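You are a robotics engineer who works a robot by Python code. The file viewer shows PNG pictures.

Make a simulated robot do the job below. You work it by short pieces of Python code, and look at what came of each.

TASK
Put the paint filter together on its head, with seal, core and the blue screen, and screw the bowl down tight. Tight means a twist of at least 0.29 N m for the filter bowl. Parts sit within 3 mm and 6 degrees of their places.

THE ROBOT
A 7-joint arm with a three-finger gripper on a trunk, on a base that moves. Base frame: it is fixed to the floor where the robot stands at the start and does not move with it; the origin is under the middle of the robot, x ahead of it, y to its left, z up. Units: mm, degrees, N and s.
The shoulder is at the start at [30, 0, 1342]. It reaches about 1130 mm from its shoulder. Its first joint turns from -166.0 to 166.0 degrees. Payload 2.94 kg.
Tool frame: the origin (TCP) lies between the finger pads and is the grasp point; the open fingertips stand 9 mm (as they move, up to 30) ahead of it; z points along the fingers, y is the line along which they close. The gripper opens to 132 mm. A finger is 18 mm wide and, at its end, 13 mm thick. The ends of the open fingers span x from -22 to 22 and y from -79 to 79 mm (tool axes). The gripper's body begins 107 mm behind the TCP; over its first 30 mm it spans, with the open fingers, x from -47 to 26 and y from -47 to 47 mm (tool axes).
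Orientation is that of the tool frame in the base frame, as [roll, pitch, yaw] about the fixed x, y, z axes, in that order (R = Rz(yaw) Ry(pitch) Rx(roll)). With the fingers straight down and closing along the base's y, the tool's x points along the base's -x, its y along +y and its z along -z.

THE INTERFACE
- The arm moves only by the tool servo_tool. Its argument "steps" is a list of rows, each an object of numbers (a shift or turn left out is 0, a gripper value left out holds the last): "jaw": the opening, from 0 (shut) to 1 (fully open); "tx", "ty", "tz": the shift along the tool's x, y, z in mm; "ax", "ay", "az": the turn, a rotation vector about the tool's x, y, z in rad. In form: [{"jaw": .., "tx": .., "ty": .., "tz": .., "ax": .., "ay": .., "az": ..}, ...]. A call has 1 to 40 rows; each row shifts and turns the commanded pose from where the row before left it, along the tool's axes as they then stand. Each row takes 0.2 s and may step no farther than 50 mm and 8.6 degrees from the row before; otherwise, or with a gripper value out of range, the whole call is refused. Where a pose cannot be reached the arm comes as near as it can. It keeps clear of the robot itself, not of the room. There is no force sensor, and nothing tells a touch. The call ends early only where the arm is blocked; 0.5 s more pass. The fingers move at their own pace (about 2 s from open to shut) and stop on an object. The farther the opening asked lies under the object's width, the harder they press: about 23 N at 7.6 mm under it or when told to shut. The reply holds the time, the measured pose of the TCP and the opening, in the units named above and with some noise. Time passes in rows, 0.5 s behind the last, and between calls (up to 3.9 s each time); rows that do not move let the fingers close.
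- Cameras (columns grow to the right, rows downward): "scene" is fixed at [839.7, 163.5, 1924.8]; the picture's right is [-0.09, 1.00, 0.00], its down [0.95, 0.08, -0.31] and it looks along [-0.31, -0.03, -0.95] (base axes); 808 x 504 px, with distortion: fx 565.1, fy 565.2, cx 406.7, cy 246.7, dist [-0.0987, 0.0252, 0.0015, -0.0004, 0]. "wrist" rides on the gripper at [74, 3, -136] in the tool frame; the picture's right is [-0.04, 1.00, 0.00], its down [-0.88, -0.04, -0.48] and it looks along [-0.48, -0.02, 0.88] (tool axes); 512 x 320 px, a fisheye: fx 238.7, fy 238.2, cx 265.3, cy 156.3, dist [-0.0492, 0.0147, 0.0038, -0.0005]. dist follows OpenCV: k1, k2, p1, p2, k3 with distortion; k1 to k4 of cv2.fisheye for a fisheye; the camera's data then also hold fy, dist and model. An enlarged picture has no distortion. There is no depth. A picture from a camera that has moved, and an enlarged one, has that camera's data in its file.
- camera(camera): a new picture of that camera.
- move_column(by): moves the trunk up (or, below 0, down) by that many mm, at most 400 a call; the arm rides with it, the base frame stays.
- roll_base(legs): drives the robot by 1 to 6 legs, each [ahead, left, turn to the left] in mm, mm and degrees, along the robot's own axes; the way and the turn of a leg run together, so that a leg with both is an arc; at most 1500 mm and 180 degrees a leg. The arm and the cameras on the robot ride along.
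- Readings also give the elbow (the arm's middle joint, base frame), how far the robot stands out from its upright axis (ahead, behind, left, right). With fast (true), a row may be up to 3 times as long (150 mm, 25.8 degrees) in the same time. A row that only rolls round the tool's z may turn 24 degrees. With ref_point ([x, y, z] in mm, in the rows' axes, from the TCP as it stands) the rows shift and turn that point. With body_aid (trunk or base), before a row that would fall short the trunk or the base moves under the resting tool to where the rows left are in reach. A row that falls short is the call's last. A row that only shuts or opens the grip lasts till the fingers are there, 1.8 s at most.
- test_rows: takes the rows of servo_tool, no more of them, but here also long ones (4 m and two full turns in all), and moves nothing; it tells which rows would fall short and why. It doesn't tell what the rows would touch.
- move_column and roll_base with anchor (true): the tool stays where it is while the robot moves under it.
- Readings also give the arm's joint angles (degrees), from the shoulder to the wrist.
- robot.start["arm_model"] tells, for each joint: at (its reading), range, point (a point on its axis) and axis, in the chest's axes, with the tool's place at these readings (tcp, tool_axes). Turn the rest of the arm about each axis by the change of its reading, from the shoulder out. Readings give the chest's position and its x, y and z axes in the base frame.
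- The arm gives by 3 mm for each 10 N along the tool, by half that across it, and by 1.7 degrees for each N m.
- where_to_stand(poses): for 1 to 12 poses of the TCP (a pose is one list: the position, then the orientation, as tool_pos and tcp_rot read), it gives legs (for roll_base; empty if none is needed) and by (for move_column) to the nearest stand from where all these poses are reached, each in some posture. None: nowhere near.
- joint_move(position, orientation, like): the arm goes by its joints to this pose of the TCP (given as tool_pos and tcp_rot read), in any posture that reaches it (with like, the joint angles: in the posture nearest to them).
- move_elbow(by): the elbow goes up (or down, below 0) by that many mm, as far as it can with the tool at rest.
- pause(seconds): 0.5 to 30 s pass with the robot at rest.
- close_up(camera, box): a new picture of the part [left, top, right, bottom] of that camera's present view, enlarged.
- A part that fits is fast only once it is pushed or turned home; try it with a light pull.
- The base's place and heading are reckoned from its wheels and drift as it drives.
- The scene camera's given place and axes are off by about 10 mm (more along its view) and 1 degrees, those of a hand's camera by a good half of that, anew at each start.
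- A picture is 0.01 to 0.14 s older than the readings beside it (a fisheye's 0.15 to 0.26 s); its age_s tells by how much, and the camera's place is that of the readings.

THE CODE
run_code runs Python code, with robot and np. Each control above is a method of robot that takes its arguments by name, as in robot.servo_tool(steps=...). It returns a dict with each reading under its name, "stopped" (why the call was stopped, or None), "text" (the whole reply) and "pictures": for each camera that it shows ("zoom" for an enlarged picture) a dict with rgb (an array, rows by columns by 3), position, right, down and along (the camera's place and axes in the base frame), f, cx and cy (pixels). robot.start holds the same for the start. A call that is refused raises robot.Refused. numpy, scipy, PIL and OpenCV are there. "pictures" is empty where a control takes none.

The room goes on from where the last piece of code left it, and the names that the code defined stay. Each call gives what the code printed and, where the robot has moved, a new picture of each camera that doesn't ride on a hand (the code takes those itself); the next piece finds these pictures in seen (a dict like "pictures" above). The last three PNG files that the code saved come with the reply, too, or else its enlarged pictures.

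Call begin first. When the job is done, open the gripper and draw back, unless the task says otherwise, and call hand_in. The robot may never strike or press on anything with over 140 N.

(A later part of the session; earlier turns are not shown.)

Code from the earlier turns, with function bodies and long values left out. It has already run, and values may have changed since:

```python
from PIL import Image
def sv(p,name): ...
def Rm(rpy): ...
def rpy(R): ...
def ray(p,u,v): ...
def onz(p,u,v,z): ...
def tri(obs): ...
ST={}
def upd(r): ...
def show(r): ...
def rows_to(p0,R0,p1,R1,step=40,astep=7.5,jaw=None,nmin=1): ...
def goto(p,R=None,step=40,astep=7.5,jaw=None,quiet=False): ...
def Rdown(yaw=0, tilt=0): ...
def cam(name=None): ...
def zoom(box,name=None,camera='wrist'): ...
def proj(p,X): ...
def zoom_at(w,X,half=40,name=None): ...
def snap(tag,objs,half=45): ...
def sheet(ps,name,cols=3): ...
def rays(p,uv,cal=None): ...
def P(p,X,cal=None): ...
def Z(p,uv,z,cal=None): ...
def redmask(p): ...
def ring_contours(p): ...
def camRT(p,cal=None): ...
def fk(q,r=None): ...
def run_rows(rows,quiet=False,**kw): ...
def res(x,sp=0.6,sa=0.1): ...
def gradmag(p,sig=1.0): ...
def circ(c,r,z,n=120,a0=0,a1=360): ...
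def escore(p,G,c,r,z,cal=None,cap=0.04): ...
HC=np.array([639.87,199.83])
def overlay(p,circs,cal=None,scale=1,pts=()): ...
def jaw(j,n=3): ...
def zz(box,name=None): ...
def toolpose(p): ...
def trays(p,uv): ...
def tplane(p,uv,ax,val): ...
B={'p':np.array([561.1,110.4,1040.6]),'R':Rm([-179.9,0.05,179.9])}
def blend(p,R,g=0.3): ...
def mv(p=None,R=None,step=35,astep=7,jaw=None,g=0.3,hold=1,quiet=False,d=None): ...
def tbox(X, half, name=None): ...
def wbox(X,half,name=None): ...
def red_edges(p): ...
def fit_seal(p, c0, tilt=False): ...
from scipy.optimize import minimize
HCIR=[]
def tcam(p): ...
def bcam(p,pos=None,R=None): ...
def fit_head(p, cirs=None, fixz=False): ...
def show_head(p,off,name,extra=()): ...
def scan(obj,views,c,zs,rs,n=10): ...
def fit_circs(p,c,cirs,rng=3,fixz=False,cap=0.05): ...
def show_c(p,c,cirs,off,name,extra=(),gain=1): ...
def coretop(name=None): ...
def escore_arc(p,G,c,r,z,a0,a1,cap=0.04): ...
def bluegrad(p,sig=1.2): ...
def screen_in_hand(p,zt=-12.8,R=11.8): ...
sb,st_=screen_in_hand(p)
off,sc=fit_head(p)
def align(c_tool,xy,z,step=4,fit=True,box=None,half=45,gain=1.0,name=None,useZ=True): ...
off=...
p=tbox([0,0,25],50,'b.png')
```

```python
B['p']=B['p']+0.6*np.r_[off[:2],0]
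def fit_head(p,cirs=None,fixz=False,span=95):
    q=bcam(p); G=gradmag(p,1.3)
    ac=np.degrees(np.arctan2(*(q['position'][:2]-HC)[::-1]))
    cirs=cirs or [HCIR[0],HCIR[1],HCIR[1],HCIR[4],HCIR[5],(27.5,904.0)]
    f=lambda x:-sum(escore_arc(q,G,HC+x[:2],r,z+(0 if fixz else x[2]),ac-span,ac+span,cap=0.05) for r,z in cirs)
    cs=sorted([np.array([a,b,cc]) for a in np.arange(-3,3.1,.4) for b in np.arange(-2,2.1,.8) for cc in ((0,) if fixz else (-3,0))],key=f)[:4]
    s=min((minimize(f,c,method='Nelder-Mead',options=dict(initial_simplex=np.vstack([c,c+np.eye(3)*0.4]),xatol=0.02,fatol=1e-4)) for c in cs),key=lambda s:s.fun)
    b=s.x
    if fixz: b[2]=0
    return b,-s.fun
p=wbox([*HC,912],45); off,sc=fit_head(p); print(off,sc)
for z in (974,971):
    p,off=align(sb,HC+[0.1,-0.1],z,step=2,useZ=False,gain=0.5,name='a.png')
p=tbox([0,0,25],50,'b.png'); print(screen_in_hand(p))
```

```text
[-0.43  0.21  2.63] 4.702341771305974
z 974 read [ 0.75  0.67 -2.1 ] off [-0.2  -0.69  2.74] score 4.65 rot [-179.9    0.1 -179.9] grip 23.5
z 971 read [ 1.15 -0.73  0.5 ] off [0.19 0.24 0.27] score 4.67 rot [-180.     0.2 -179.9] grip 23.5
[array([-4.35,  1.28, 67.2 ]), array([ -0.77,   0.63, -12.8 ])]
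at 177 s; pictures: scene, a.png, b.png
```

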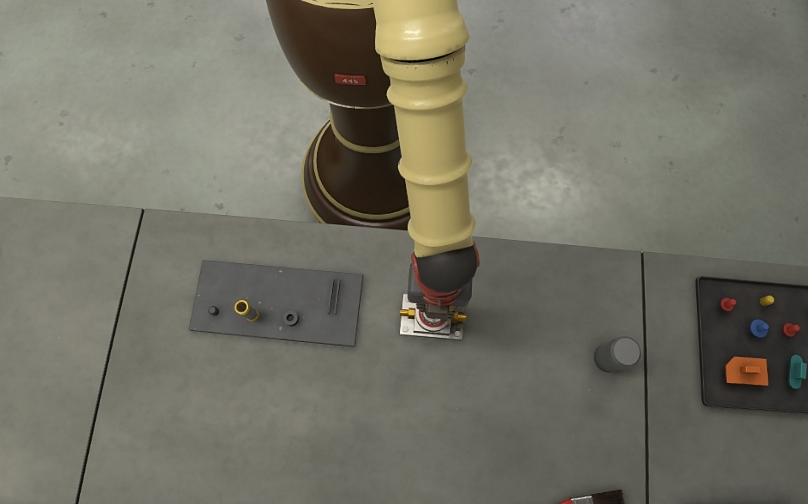

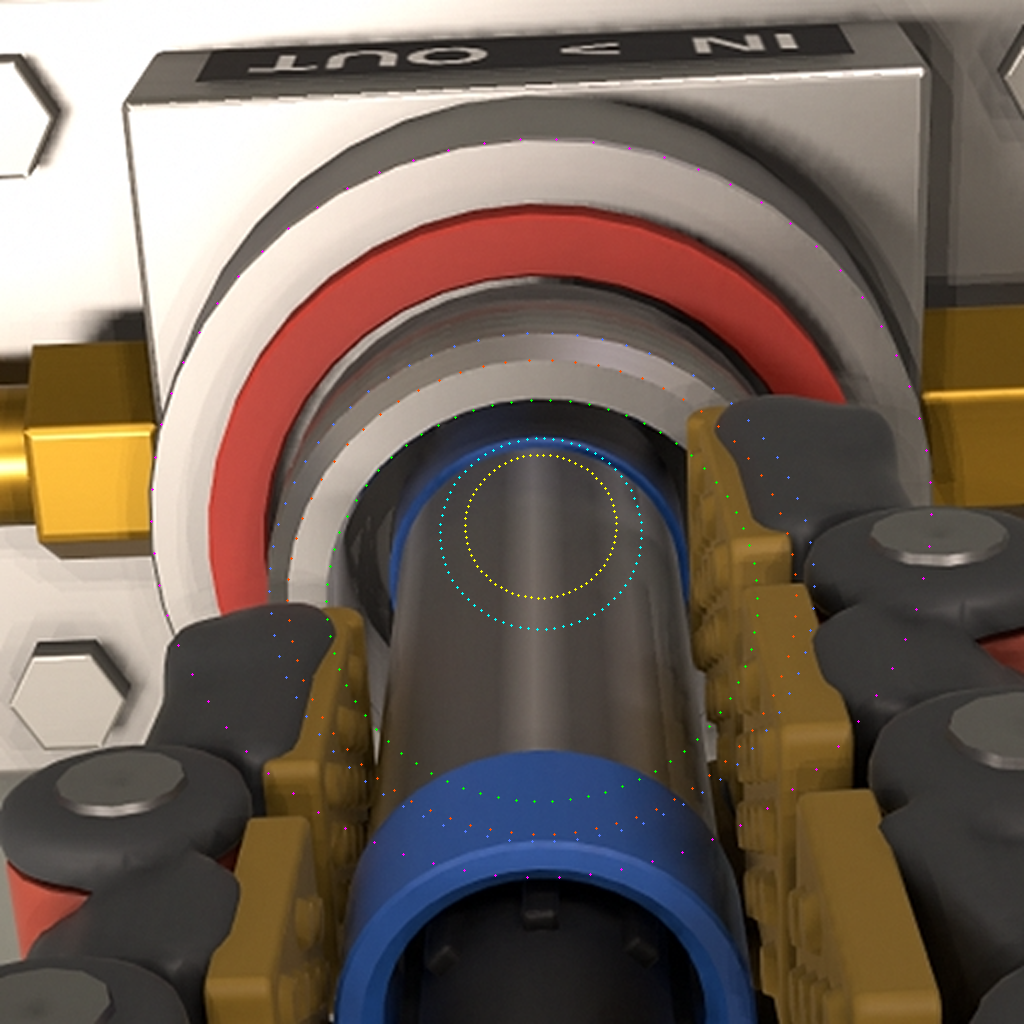

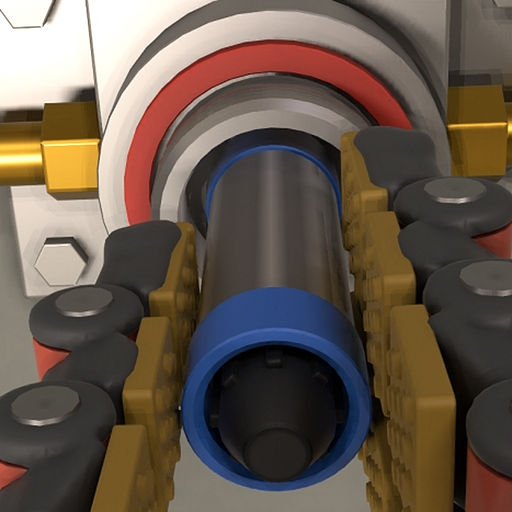

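```python
p,off=align(sb,HC+[0.1,-0.1],969.5,step=1,useZ=False,gain=0)
p,off=align(sb,HC+[0.1,-0.1],973,step=1.5,useZ=False,gain=0)
r=jaw(48/132,3); show(r)
B['p'][2]-=2
mv(d=[0,0,80],step=12,hold=3,g=0.2)
p=wbox([*HC,945],50); off,sc=fit_head(p); print(off,sc); B['p']=B['p']-off
o2=fit_circs(p,HC,[(10.3,984),(11.8,984),(11.8,972.5)]); print(o2,fit_circs(p,HC,[(10.3,984),(11.8,984),(11.8,972.5)],fixz=True))
show_head(p,np.zeros(3),'a.png',[(HC,11.8,984)])
```

```text
z 969.5 read [ 1.65 -0.53  1.3 ] off [-0.08  0.28 -0.47] score 4.64 rot [-180.     0.1 -179.9] grip 23.5
z 973 read [ 0.25 -0.53 -0.8 ] off [0.67 0.5  2.15] score 4.63 rot [-179.9    0.2 -179.9] grip 22.9
t 180.6 pos [639.7, 198.7, 972.3] rot [-179.9, 0.1, -179.9] grip 48.4 J [-18.0, 44.4, 18.8, 84.0, -0.2, 32.3, 18.1] stopped None
t 182.7 aim [ 639.15  199.23 1051.  ] err [ 0.65  0.97 -0.2 ] rot err [-0.1 -0.1  0.1] grip 48.4 J [-18.1, 37.5, 17.0, 86.7, -0.2, 38.4, 18.2]
[ 0.56  0.07 -0.86] 5.534064828077675
(array([-1.75, -0.67,  2.25]), np.float64(2.4704884325912606)) (array([-0.93, -0.68,  0.  ]), np.float64(2.3851731334898405))
at 183 s; pictures: scene, a.png
```

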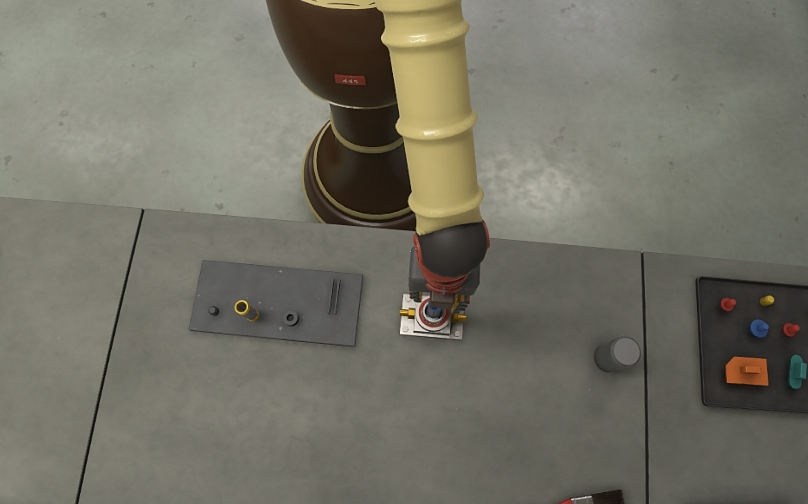

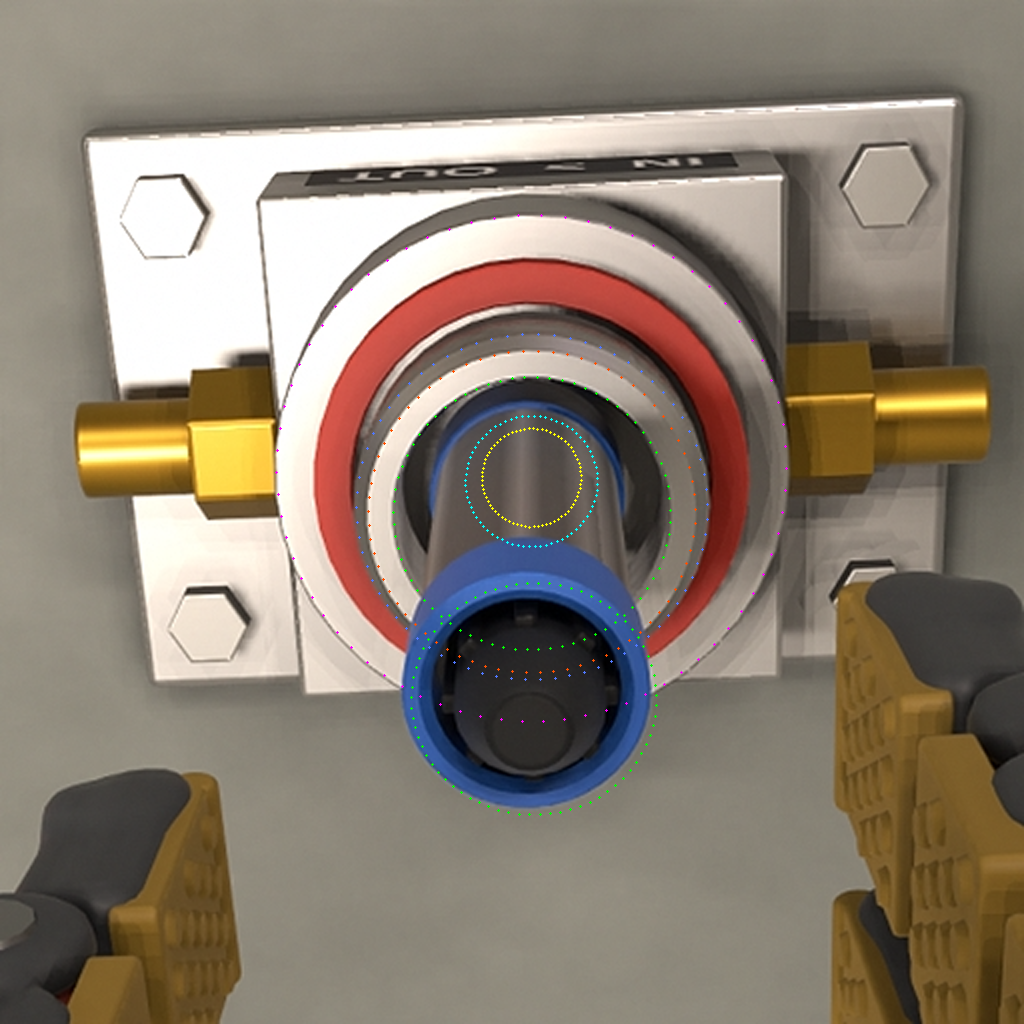

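```python
pS1=bcam(p)
mv([530,200,1050],Rdown(),jaw=1)
mv([530,200,990],Rdown(),hold=3)
p=wbox([*HC,945],45); off,sc=fit_head(p); print(off,sc); B['p']=B['p']-off; pS2=bcam(p)
show_head(p,np.zeros(3),'a.png',[(HC+[-.9,-.7],11.8,984),(HC+[-.5,-.5],3.5,992.4)])
mv([530,200,1090],Rdown())
mv([620,540,1090],Rdown(),hold=3)
BOWL=np.array([690,545.])
w=cam('b.png')
pb1=wbox([*BOWL,915],50,'c.png'); pb1=bcam(pb1)
```

```text
t 184.3 aim [ 530.  200. 1050.] err [1.5 0.5 0.3] rot err [ 0.1 -0.1  0. ] grip 131.5 J [-21.6, 26.1, 23.0, 101.9, 0.3, 28.6, 21.4]
t 185.7 aim [530. 200. 990.] err [ 0.2 -0.3 -1.1] rot err [-0.   0.1  0. ] grip 131.5 J [-21.6, 31.6, 25.6, 99.2, 0.3, 23.3, 21.4]
[1.6  0.26 0.04] 5.4095795915293605
t 187.0 aim [ 530.  200. 1090.] err [ 1.3 -0.3  0.6] rot err [-0.   0.1  0. ] grip 131.5 J [-21.6, 22.4, 21.9, 102.4, 0.2, 33.1, 21.5]
t 190.3 aim [ 620.  540. 1090.] err [ 0.6  0.5 -1.7] rot err [-0.   0.1  0. ] grip 131.5 J [-42.4, 57.7, 6.5, 54.6, 0.1, 60.8, 42.3]
at 190 s; pictures: scene, a.png, b.png, c.png
```

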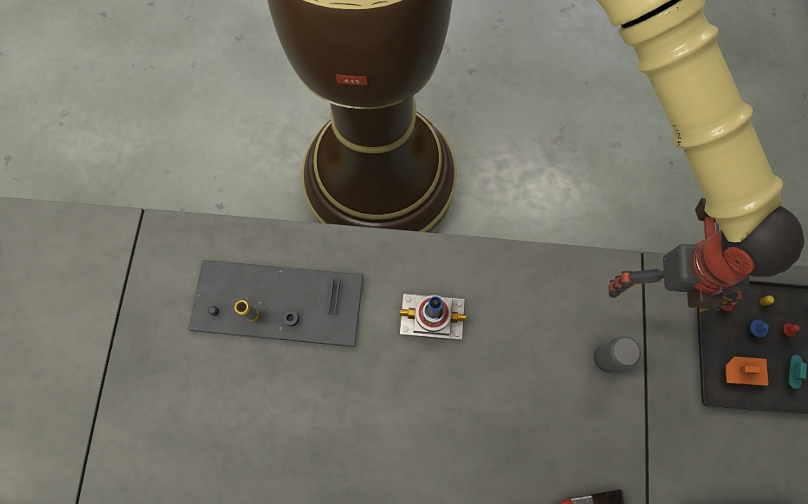

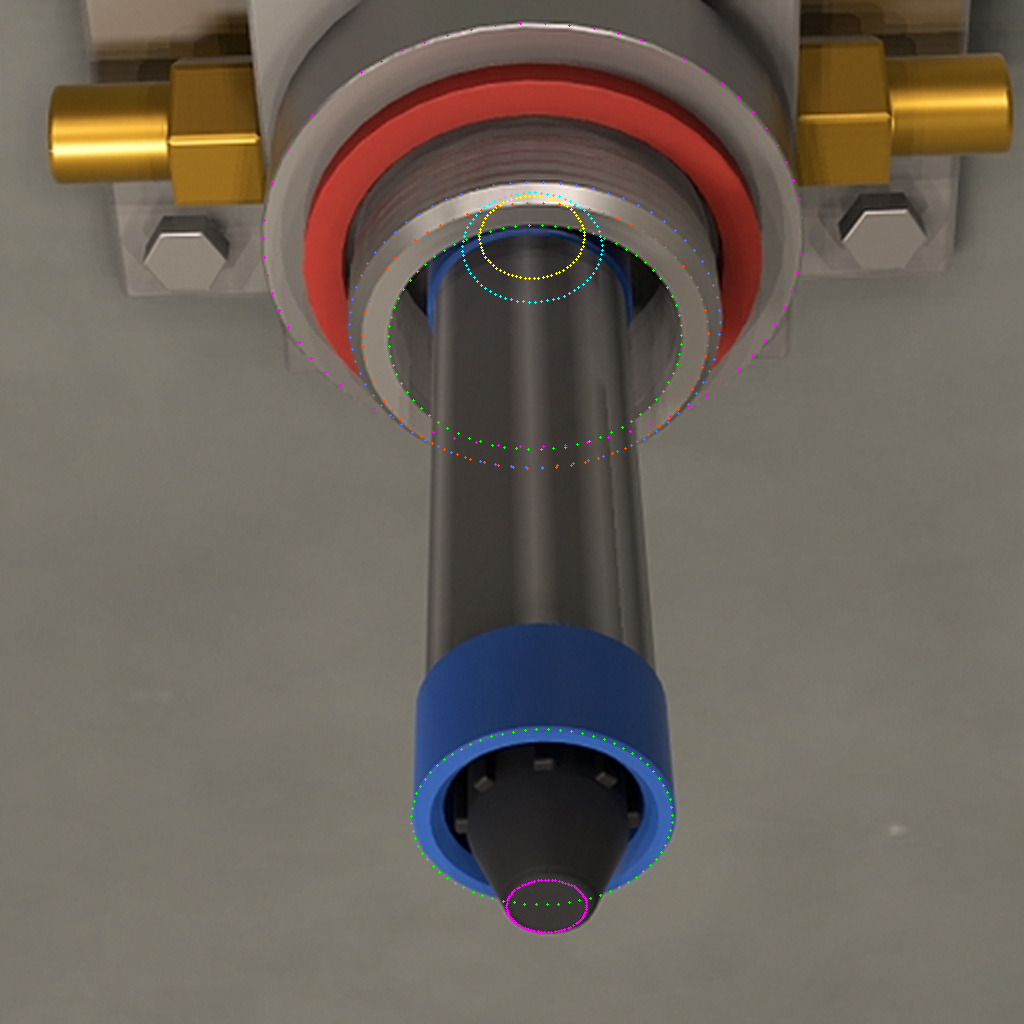

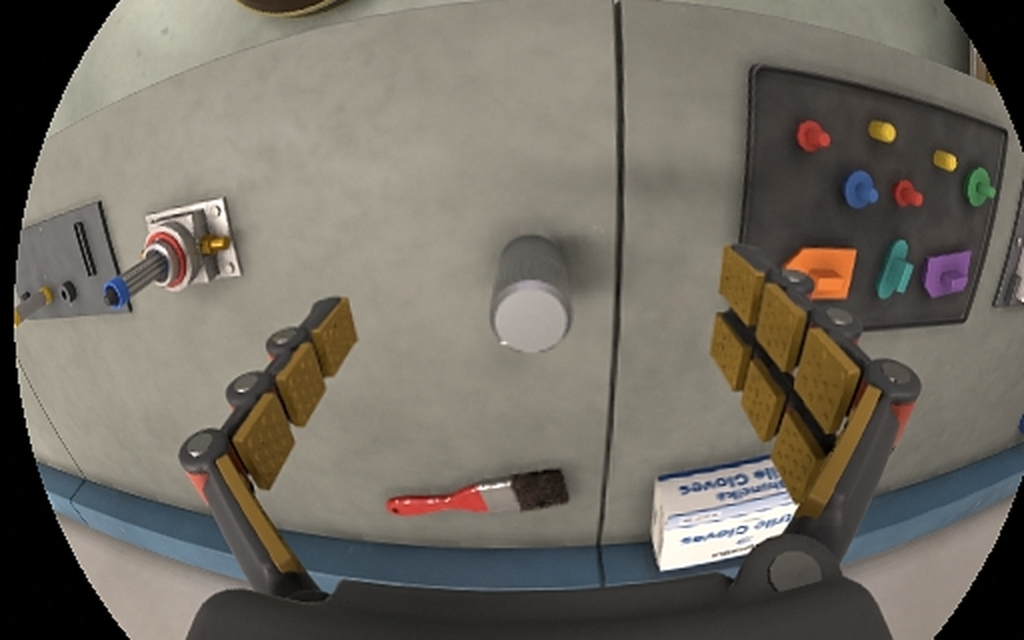

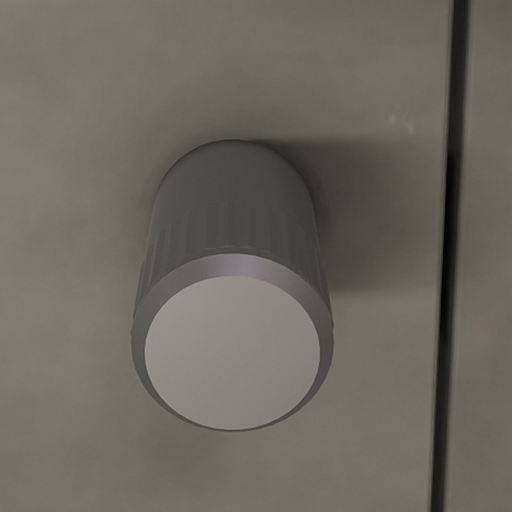

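```python
r=upd(robot.roll_base(legs=[[0,200,0]],anchor=True)); print(r['text'])
B['p']=ST['p'].copy(); B['R']=ST['R'].copy()
mv([620,535,1090],Rdown(),hold=2,g=0.5)
mv([600,535,1020],Rdown(),hold=3,g=0.3)
pb2=bcam(wbox([690,535,910],50,'a.png'))
mv([690,535,1030],Rdown(),hold=3,g=0.3)
pb3=bcam(wbox([690,535,930],55,'b.png'))
```

```text
time_s: 195.0
tool_pos: [619.9, 541.0, 1088.7]
tcp_rot: [179.9, -0.1, -179.9]
grip_width: 131.5
joint angles: [-29.8, 38.1, 16.8, 78.6, 0.2, 46.0, 29.7]
elbow: [328.6, 373.5, 1615.8]
trunk travel left (down, up): [-410.0, 130.0]
robot x, y, heading: [-2.8, 201.7, 0.0]
stands out: [686.0, 270.0, 427.0, 270.0]
chest position: [8.6, 204.4, 1344.8]
chest axes: [[1.0, 0.0016, -0.0054], [-0.0017, 1.0, -0.0035], [0.0054, 0.0035, 1.0]]
t 195.9 aim [ 620.  535. 1090.] err [-0.1  1.7 -0.1] rot err [-0.   0.1  0.1] grip 131.5 J [-29.4, 37.6, 17.0, 79.2, 0.1, 45.8, 29.3]
t 197.2 aim [ 600.  535. 1020.] err [ 0.5 -0.8 -0.1] rot err [-0.   0.1  0.1] grip 131.5 J [-30.1, 40.5, 20.5, 80.1, 0.2, 38.5, 30.0]
t 198.5 aim [ 690.  535. 1030.] err [-0.2 -1.4 -0.4] rot err [-0.   0.1  0.1] grip 131.5 J [-26.6, 50.5, 14.7, 66.1, 0.2, 48.4, 26.5]
at 199 s; pictures: scene, a.png, b.png
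```

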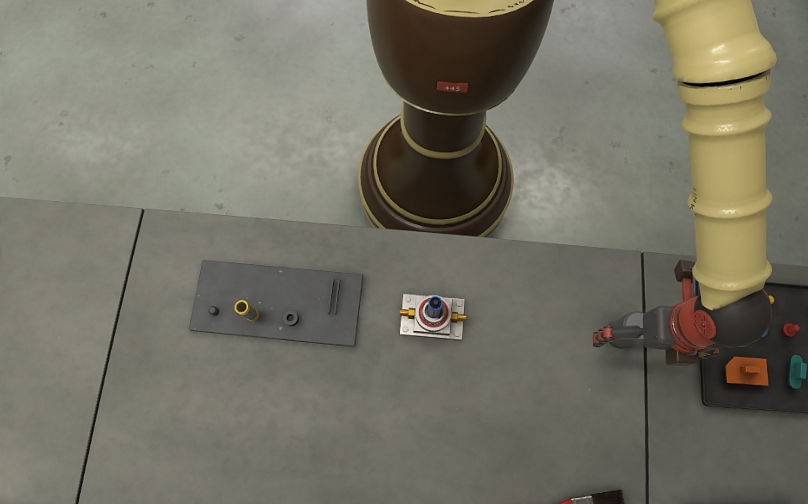

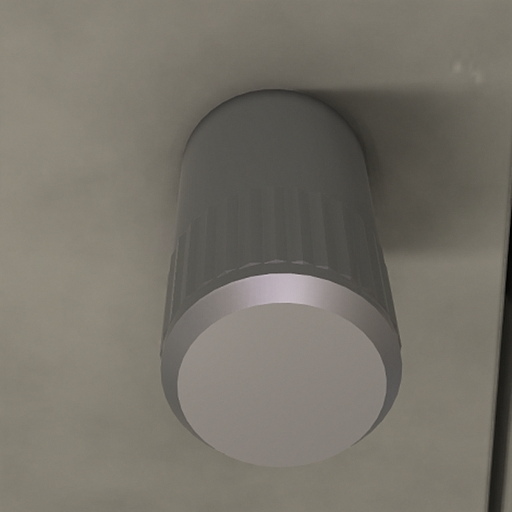

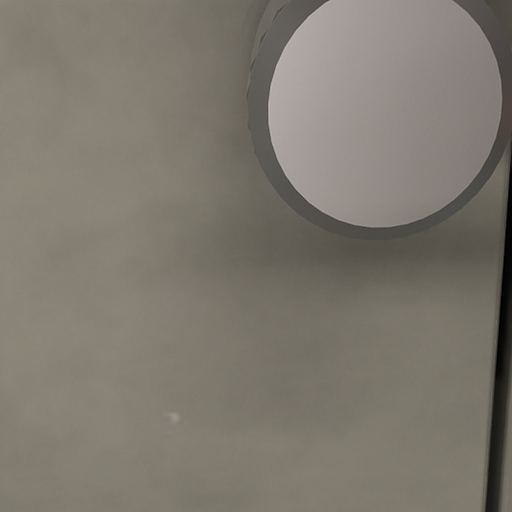

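```python
print(ST['r']['text'])
w=cam('a.png'); print(w['position'],w['along'])
print({k:v for k,v in pb3.items() if k!='rgb'}); print({k:v for k,v in pb2.items() if k!='rgb'})
zoom([560,290,720,390],'b.png','scene')
for nm,p,uv in (('pb1',pb1,(232,353)),('pb2',pb2,(282,385)),('pb3',pb3,(385,105))):
    print(nm,[Z(p,uv,z)[0] for z in (960,980)])
```

```text
time_s: 198.5
tool_pos: [689.8, 533.6, 1029.6]
tcp_rot: [-180.0, -0.1, -179.9]
grip_width: 131.5
joint angles: [-26.6, 50.5, 14.7, 66.1, 0.2, 48.4, 26.5]
elbow: [380.8, 379.0, 1544.2]
joints allow a turn about the tool's z of: [140.0, -200.0]
trunk travel left (down, up): [-410.0, 130.0]
robot x, y, heading: [-2.9, 201.6, 0.0]
stands out: [755.0, 270.0, 420.0, 270.0]
chest position: [8.9, 204.6, 1344.8]
chest axes: [[1.0, 0.0016, -0.0056], [-0.0017, 1.0, -0.0037], [0.0056, 0.0037, 1.0]]
[ 616.4  537.6 1163.9] [ 0.47 -0.02 -0.88]
{'position': array([ 616.21,  538.44, 1165.12]), 'right': array([ 0.04,  1.  , -0.  ]), 'down': array([ 0.88, -0.04,  0.47]), 'along': array([ 0.47, -0.02, -0.88]), 'f': 1011.4, 'cx': 257.3, 'cy': 468.7, 'age_s': 0.195, 'tp': array([ 689.8,  533.6, 1029.6]), 'tR': array([[-1., -0., -0.],
       [-0.,  1., -0.],
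       [ 0., -0., -1.]]), 'gw': 131.5}
{'position': array([ 526.42,  538.62, 1155.21]), 'right': array([ 0.04,  1.  , -0.  ]), 'down': array([ 0.88, -0.04,  0.47]), 'along': array([ 0.47, -0.02, -0.88]), 'f': 1157.2, 'cx': 241.5, 'cy': 137.0, 'age_s': 0.199, 'tp': array([ 600.5,  534.2, 1019.9]), 'tR': array([[-1., -0., -0.],
       [-0.,  1., -0.],
       [ 0., -0., -1.]]), 'gw': 131.5}
pb1 [array([690.91, 535.27, 960.  ]), array([679.98, 535.9 , 980.  ])]
pb2 [array([689.06, 537.61, 960.  ]), array([672.41, 537.67, 980.  ])]
pb3 [array([644.96, 560.59, 960.  ]), array([642.07, 558.41, 980.  ])]
at 199 s; pictures: a.png, b.png
```

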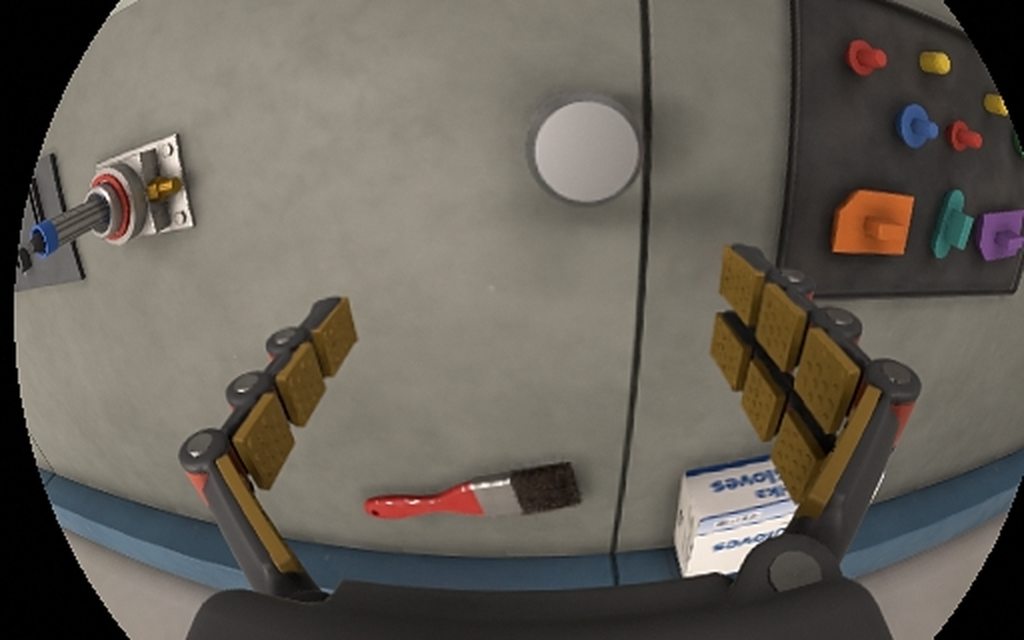

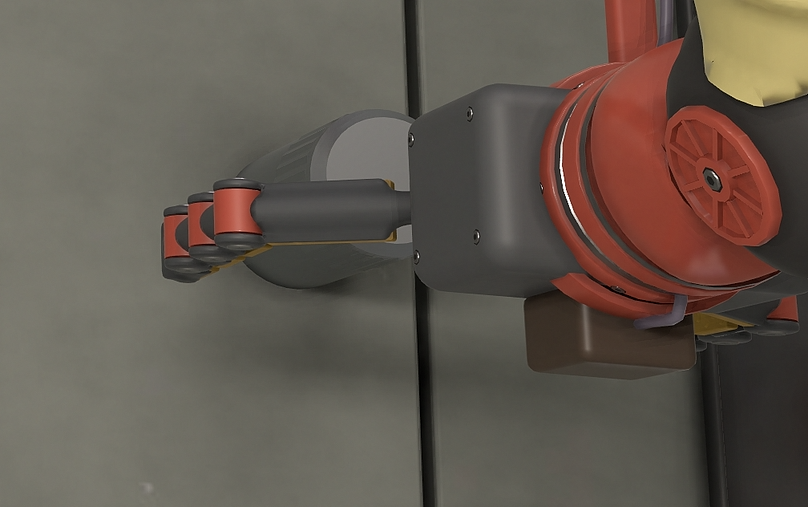

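```python
mv([645,560,1060],Rdown(),hold=3,g=0.3)
BOWL=np.array([645,560.])
pb3=bcam(wbox([*BOWL,930],50))
upd(robot.pause(seconds=3))
pb3b=bcam(wbox([*BOWL,930],50))
print('change',np.abs(pb3['rgb'].astype(float)-pb3b['rgb']).mean())
mv([540,560,1050],Rdown(),hold=1,g=0.3)
mv([540,560,1000],Rdown(),hold=3,g=0.3)
pb4=bcam(wbox([*BOWL,910],50))
sheet([pb3,pb3b,pb4],'a.png',3)
zoom([385,270,485,345],'b.png','scene');
```

```text
t 199.9 aim [ 645.  560. 1060.] err [-0.1  0.1  0.7] rot err [-0.  -0.   0.1] grip 131.5 J [-30.1, 44.1, 16.3, 72.0, 0.1, 47.3, 30.0]
change 7.941373189290364
t 204.5 aim [ 540.  560. 1050.] err [ 2.1  0.8 -0.5] rot err [0.1 0.1 0.1] grip 131.5 J [-34.9, 33.4, 22.7, 86.3, 0.2, 37.3, 34.8]
t 205.8 aim [ 540.  560. 1000.] err [ 0.2  1.6 -1.1] rot err [-0.2 -0.3 -0.4] grip 131.5 J [-35.1, 37.4, 24.5, 84.5, -0.3, 33.2, 35.9]
at 206 s; pictures: scene, a.png, b.png
```

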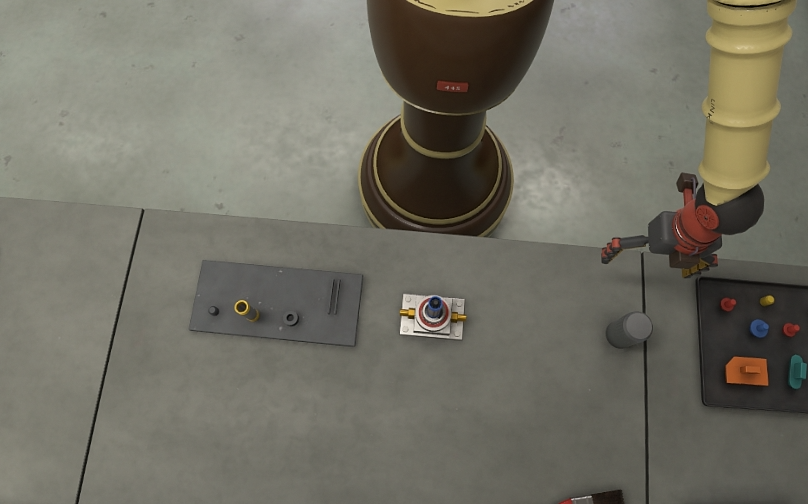

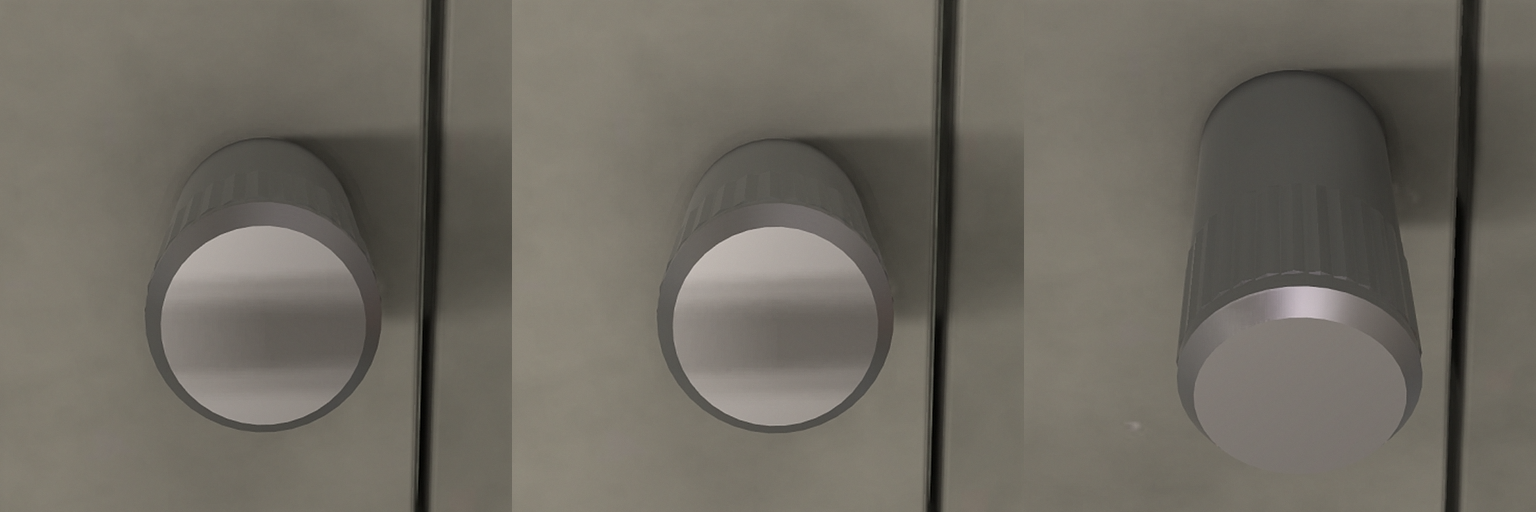

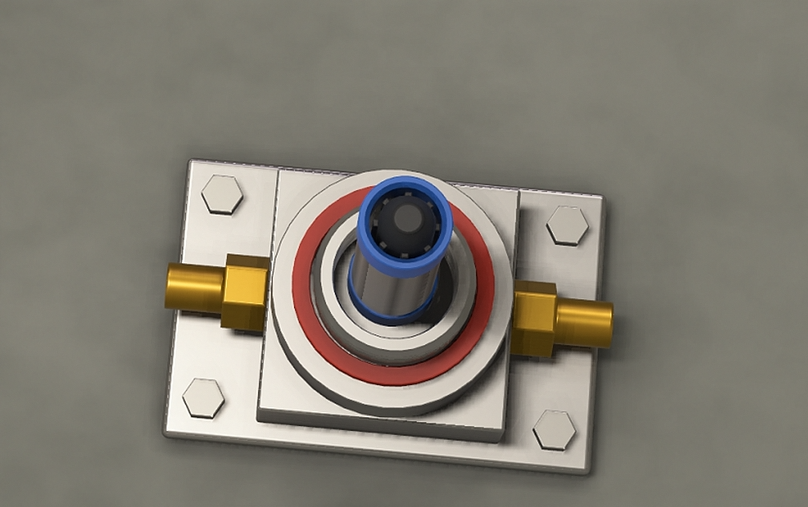

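```python
c,e=tri([(pb3,263.5,325),(pb4,276.5,396)]); print(c,e)
def tri2(obs):
    A=np.zeros((3,3));b=np.zeros(3)
    for p,uv in obs:
        o,d=rays(p,uv); d=d[0]; M=np.eye(3)-np.outer(d,d);A+=M;b+=M@o
    return np.linalg.solve(A,b)
c=tri2([(pb3b,(263.5,326)),(pb4,(276.5,394))]); print(c)
GB=[(p,gradmag(p,1.5)) for p in (pb3b,pb4)]
def fb(x):
    return -sum(escore(p,G,x[:2],x[3],x[2],cap=0.05)+escore_arc(p,G,x[:2],x[4],x[5],90,270,0.05)+escore_arc(p,G,x[:2],x[4],x[6],120,240,0.03) for p,G in GB)
best=None
for z0 in (858,861,864):
  for r1 in (23,23.5,24):
    x0=np.r_[c,r1,r1+4,c[2]-4,z0]
    s=minimize(fb,x0,method='Nelder-Mead',options=dict(initial_simplex=np.vstack([x0,x0+np.eye(7)*0.6]),maxiter=1500))
    if best is None or s.fun<best.fun: best=s
xb=best.x; print(xb,best.fun)
sheet([overlay(p,[(xb,xb[3],xb[2]),(xb,xb[4],xb[5]),(xb,xb[4],xb[6])],scale=1.5) for p,G in GB],'a.png',2)
```

```text
[647.98 562.76 958.77] [0.9, 0.9]
[644.91 560.5  957.31]
[645.73 560.01 957.85  23.    27.02 953.33 862.56] -3.89940587811906
at 206 s; pictures: a.png
```

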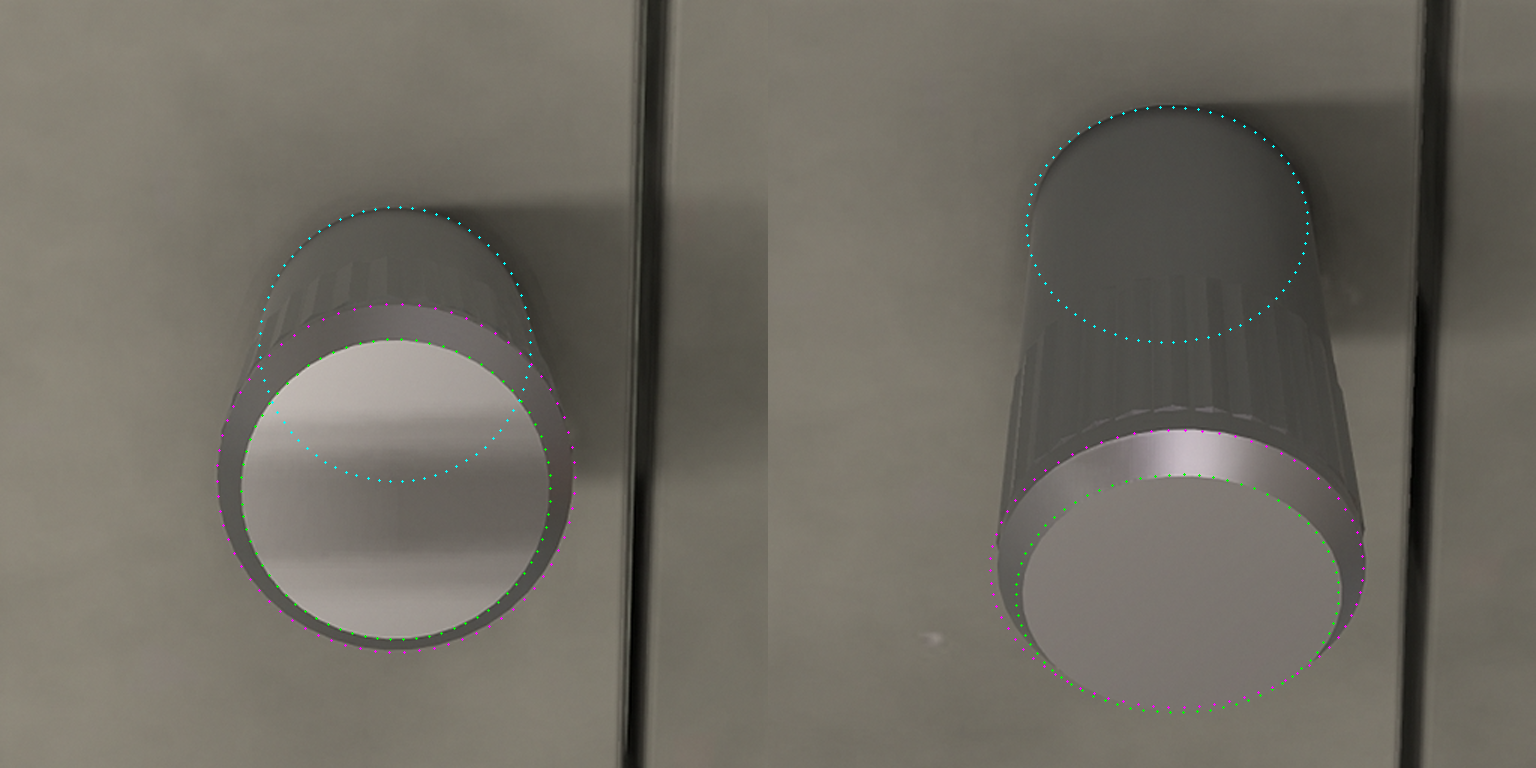

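```python
BOWL=np.array([645.5,560.2]); BW=[(22.75,957.5),(26.8,953.3)]
mv([540,560,1040],Rdown(),quiet=True)
mv([*BOWL,1040],Rdown(),jaw=84/132,hold=1)
mv([*BOWL,1005],Rdown(),step=12,hold=3)
p=wbox([*BOWL,935],55); off,sc=fit_circs(p,BOWL,BW,fixz=True); print(off,sc,fit_circs(p,BOWL,BW)); show_c(p,BOWL,BW+[(26.8,862)],off,'a.png')
```

```text
t 208.4 aim [ 645.5  560.2 1040. ] err [ 0.3  0.  -0.5] rot err [ 0.1 -0.1  0.2] grip 83.6 J [-30.0, 45.0, 17.8, 71.0, 0.2, 45.6, 29.8]
t 209.9 aim [ 645.5  560.2 1005. ] err [-1.  -0.4  0.1] rot err [ 0.1 -0.1 -0.3] grip 83.6 J [-30.1, 47.7, 18.7, 69.7, 0.2, 43.4, 30.4]
[1.15 0.16 0.  ] 1.7862974716097941 (array([ 1.31,  0.15, -0.39]), np.float64(1.7979154873066605))
at 210 s; pictures: scene, a.png
```

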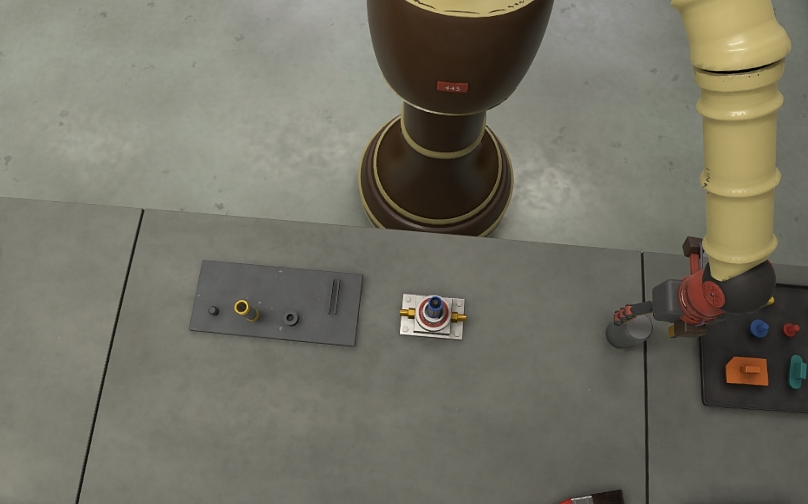

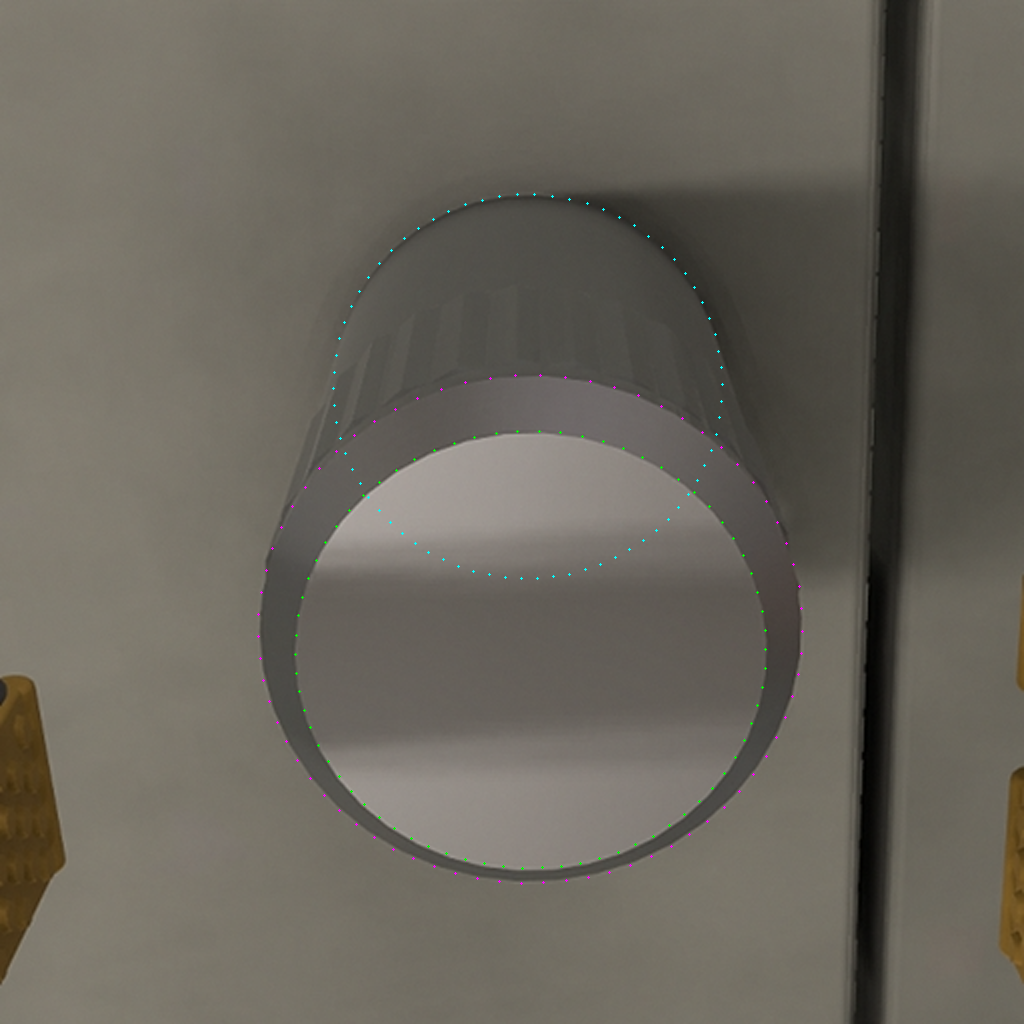

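```python
B['p']=B['p']-off
for z in (975,940):
    mv([BOWL[0],BOWL[1]-0.2,z],Rdown(),step=8,hold=3,g=0)
    p=wbox([*BOWL,940],72); off,sc=fit_circs(p,BOWL,BW,fixz=True); print(off,sc,fit_circs(p,BOWL,BW)); show_c(p,BOWL,BW+[(26.8,862)],off,'a.png')
    if sc<1.3: print('bowl not where expected'); break
    B['p']=B['p']-off
```

```text
t 211.4 aim [645.5 560.  975. ] err [1.7 0.6 0.4] rot err [ 0.1 -0.1 -0.3] grip 83.6 J [-30.0, 50.5, 19.2, 68.1, 0.2, 41.8, 30.4]
[-0.25 -0.11  0.  ] 1.799853992279973 (array([-0.32, -0.1 ,  0.13]), np.float64(1.8012579430721458))
t 213.1 aim [645.5 560.  940. ] err [ 0.1 -0.2  0.5] rot err [ 0.1 -0.1 -0.3] grip 83.6 J [-30.0, 53.5, 19.8, 66.4, 0.2, 39.7, 30.4]
[-0.58  0.12  0.  ] 1.307135856618589 (array([ 0.01,  0.08, -1.1 ]), np.float64(1.5108343297089202))
at 213 s; pictures: scene, a.png
```

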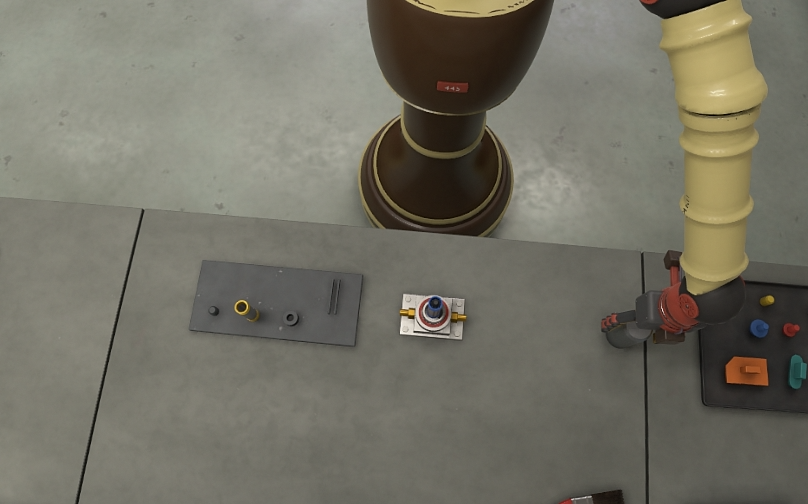

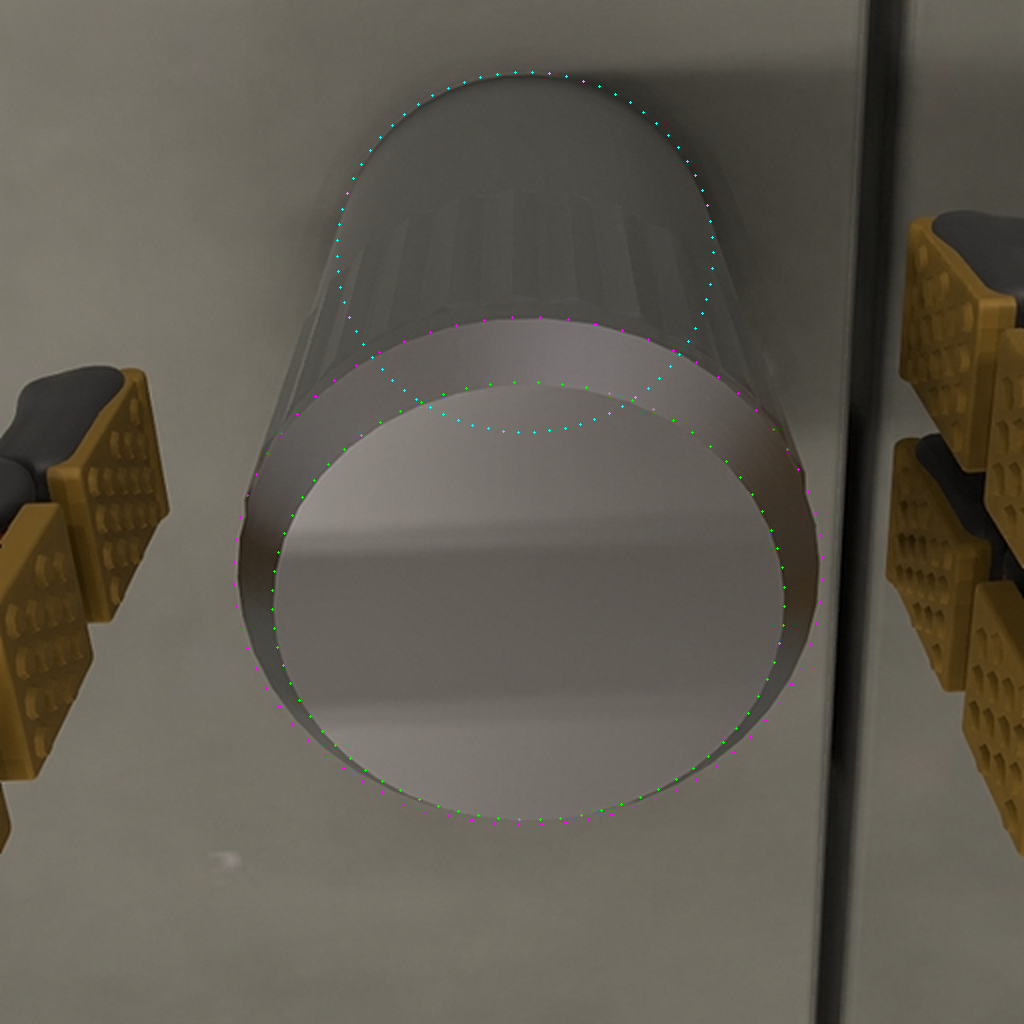

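```python
mv(d=[-0.2,0.1,0],g=0,jaw=61/132,hold=2)
r=jaw(44/132,4); show(r)
pg0=tbox([0,0,10],72)
mv(d=[0,0,30],step=5,g=0.1,hold=2)
mv(d=[0,0,130],step=20,g=0.2,hold=3)
pg1=tbox([0,0,10],72)
def bowl_in_hand(p,z0=-16.7):
    q=tcam(p); G=gradmag(p,1.3)
    f=lambda x:-(escore(q,G,x[:2],22.72,x[2],cap=0.05)+escore_arc(q,G,x[:2],26.7,x[2]+4.1,-80,80,0.05))
    c=min((np.array([a,b,cc]) for a in np.arange(-2,2.1,.5) for b in np.arange(-1.5,1.6,.5) for cc in (z0-2,z0,z0+2)),key=f)
    s=minimize(f,c,method='Nelder-Mead',options=dict(initial_simplex=np.vstack([c,c+np.eye(3)*0.4]))); t=s.x
    f=lambda x:-escore_arc(q,G,x,26.7,t[2]+95,-65,65,0.05)
    c=min((np.array([a,b]) for a in np.arange(-2.5,2.6,.25) for b in np.arange(-1.5,1.6,.5)),key=f)
    s2=minimize(f,c,method='Nelder-Mead',options=dict(initial_simplex=np.vstack([c,c+np.eye(2)*0.3])))
    return t,np.r_[s2.x,t[2]+95],-s.fun,-s2.fun
print(bowl_in_hand(pg0)); bt,bb,_,_=o_=bowl_in_hand(pg1); print(o_)
Image.fromarray(overlay(tcam(pg1),[(bt,22.72,bt[2]),(bt,26.7,bt[2]+4.1),(bb,26.7,bb[2])],scale=2)).save('a.png')
```

```text
t 214.5 aim [645.88 559.98 940.  ] err [ 0.22 -0.28  0.2 ] rot err [ 0.   0.2 -0.1] grip 60.7 J [-30.0, 53.7, 19.7, 66.3, 0.1, 40.0, 30.1]
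t 216.3 pos [647.0, 559.0, 940.1] rot [-179.9, -0.3, 179.9] grip 52.7 J [-30.0, 53.8, 19.7, 66.1, 0.1, 40.2, 30.1] stopped None
t 218.0 aim [645.88 559.98 970.  ] err [ 1.22 -0.28 -0.4 ] rot err [-0.1  0.3 -0.1] grip 52.7 J [-30.1, 50.9, 19.4, 67.7, 0.1, 41.8, 30.1]
t 220.3 aim [ 646.    559.95 1099.96] err [ 1.4  -1.05  0.74] rot err [-0.09  0.27 -0.09] grip 52.7 J [-30.1, 40.8, 16.6, 71.4, 0.1, 50.9, 30.2]
(array([  1.14,   0.34, -17.76]), array([ 0.73,  0.18, 77.24]), np.float64(1.6085463352385139), np.float64(0.7181521588570573))
(array([  1.13,   0.35, -17.75]), array([ 0.77,  0.71, 77.25]), np.float64(1.5708191740790778), np.float64(0.9104798526677215))
at 220 s; pictures: scene, a.png
```

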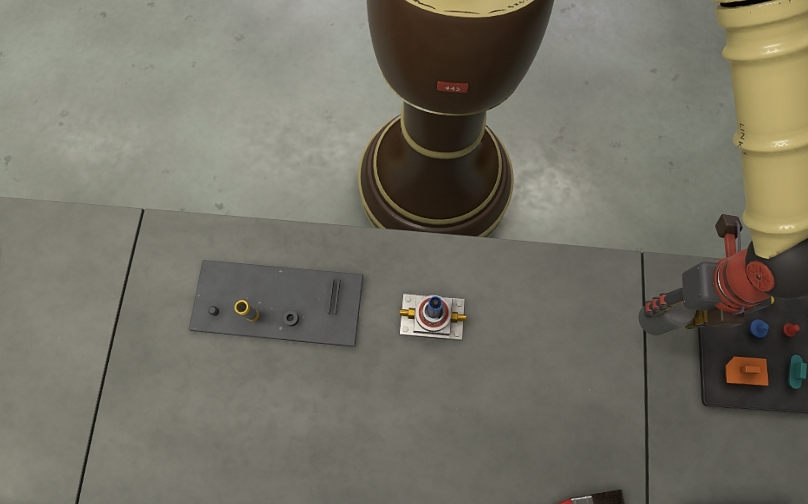

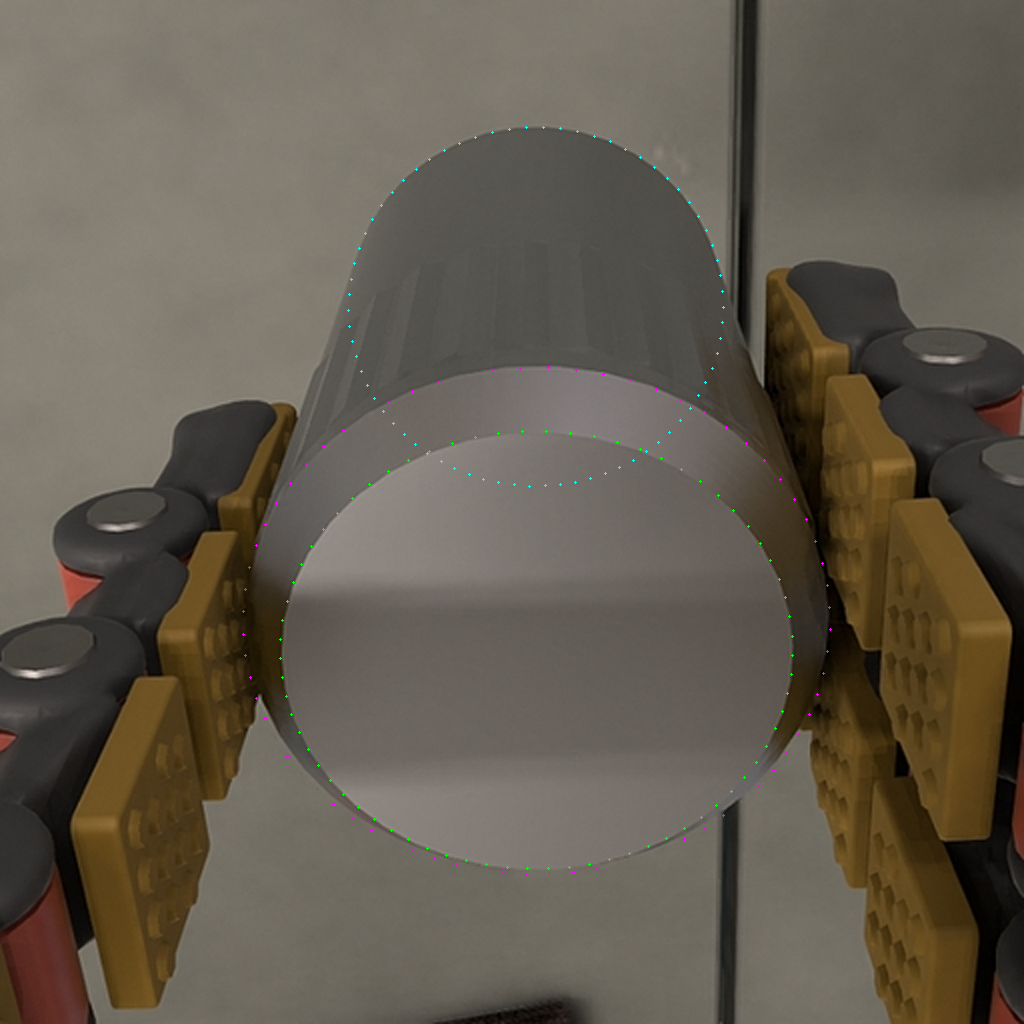

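```python
mv([HC[0]+40,HC[1],1100],Rdown(),step=25,hold=3)
p=wbox([*HC,915],42)
best=None
for dx in (-4,0,4):
  for dy in (-4,0,4):
    B['p']=B['p']-[dx,dy,0]; o_,sc=fit_head(p); B['p']=B['p']+[dx,dy,0]
    if best is None or sc>best[1]: best=(o_+[dx,dy,0],sc)
off,sc=best; print(off,sc); show_head(p,off,'a.png',[(HC+off[:2]+[-.9,-.7],11.8,984+off[2])])
```

```text
t 223.9 aim [ 679.87  199.83 1100.  ] err [-1.77 -0.33  0.3 ] rot err [-0.1  0.3 -0.1] grip 52.7 J [0.3, 31.4, 21.9, 81.9, -0.1, 44.6, -0.1]
[ 1.92  1.82 -0.08] 5.582138649322699
at 224 s; pictures: scene, a.png
```

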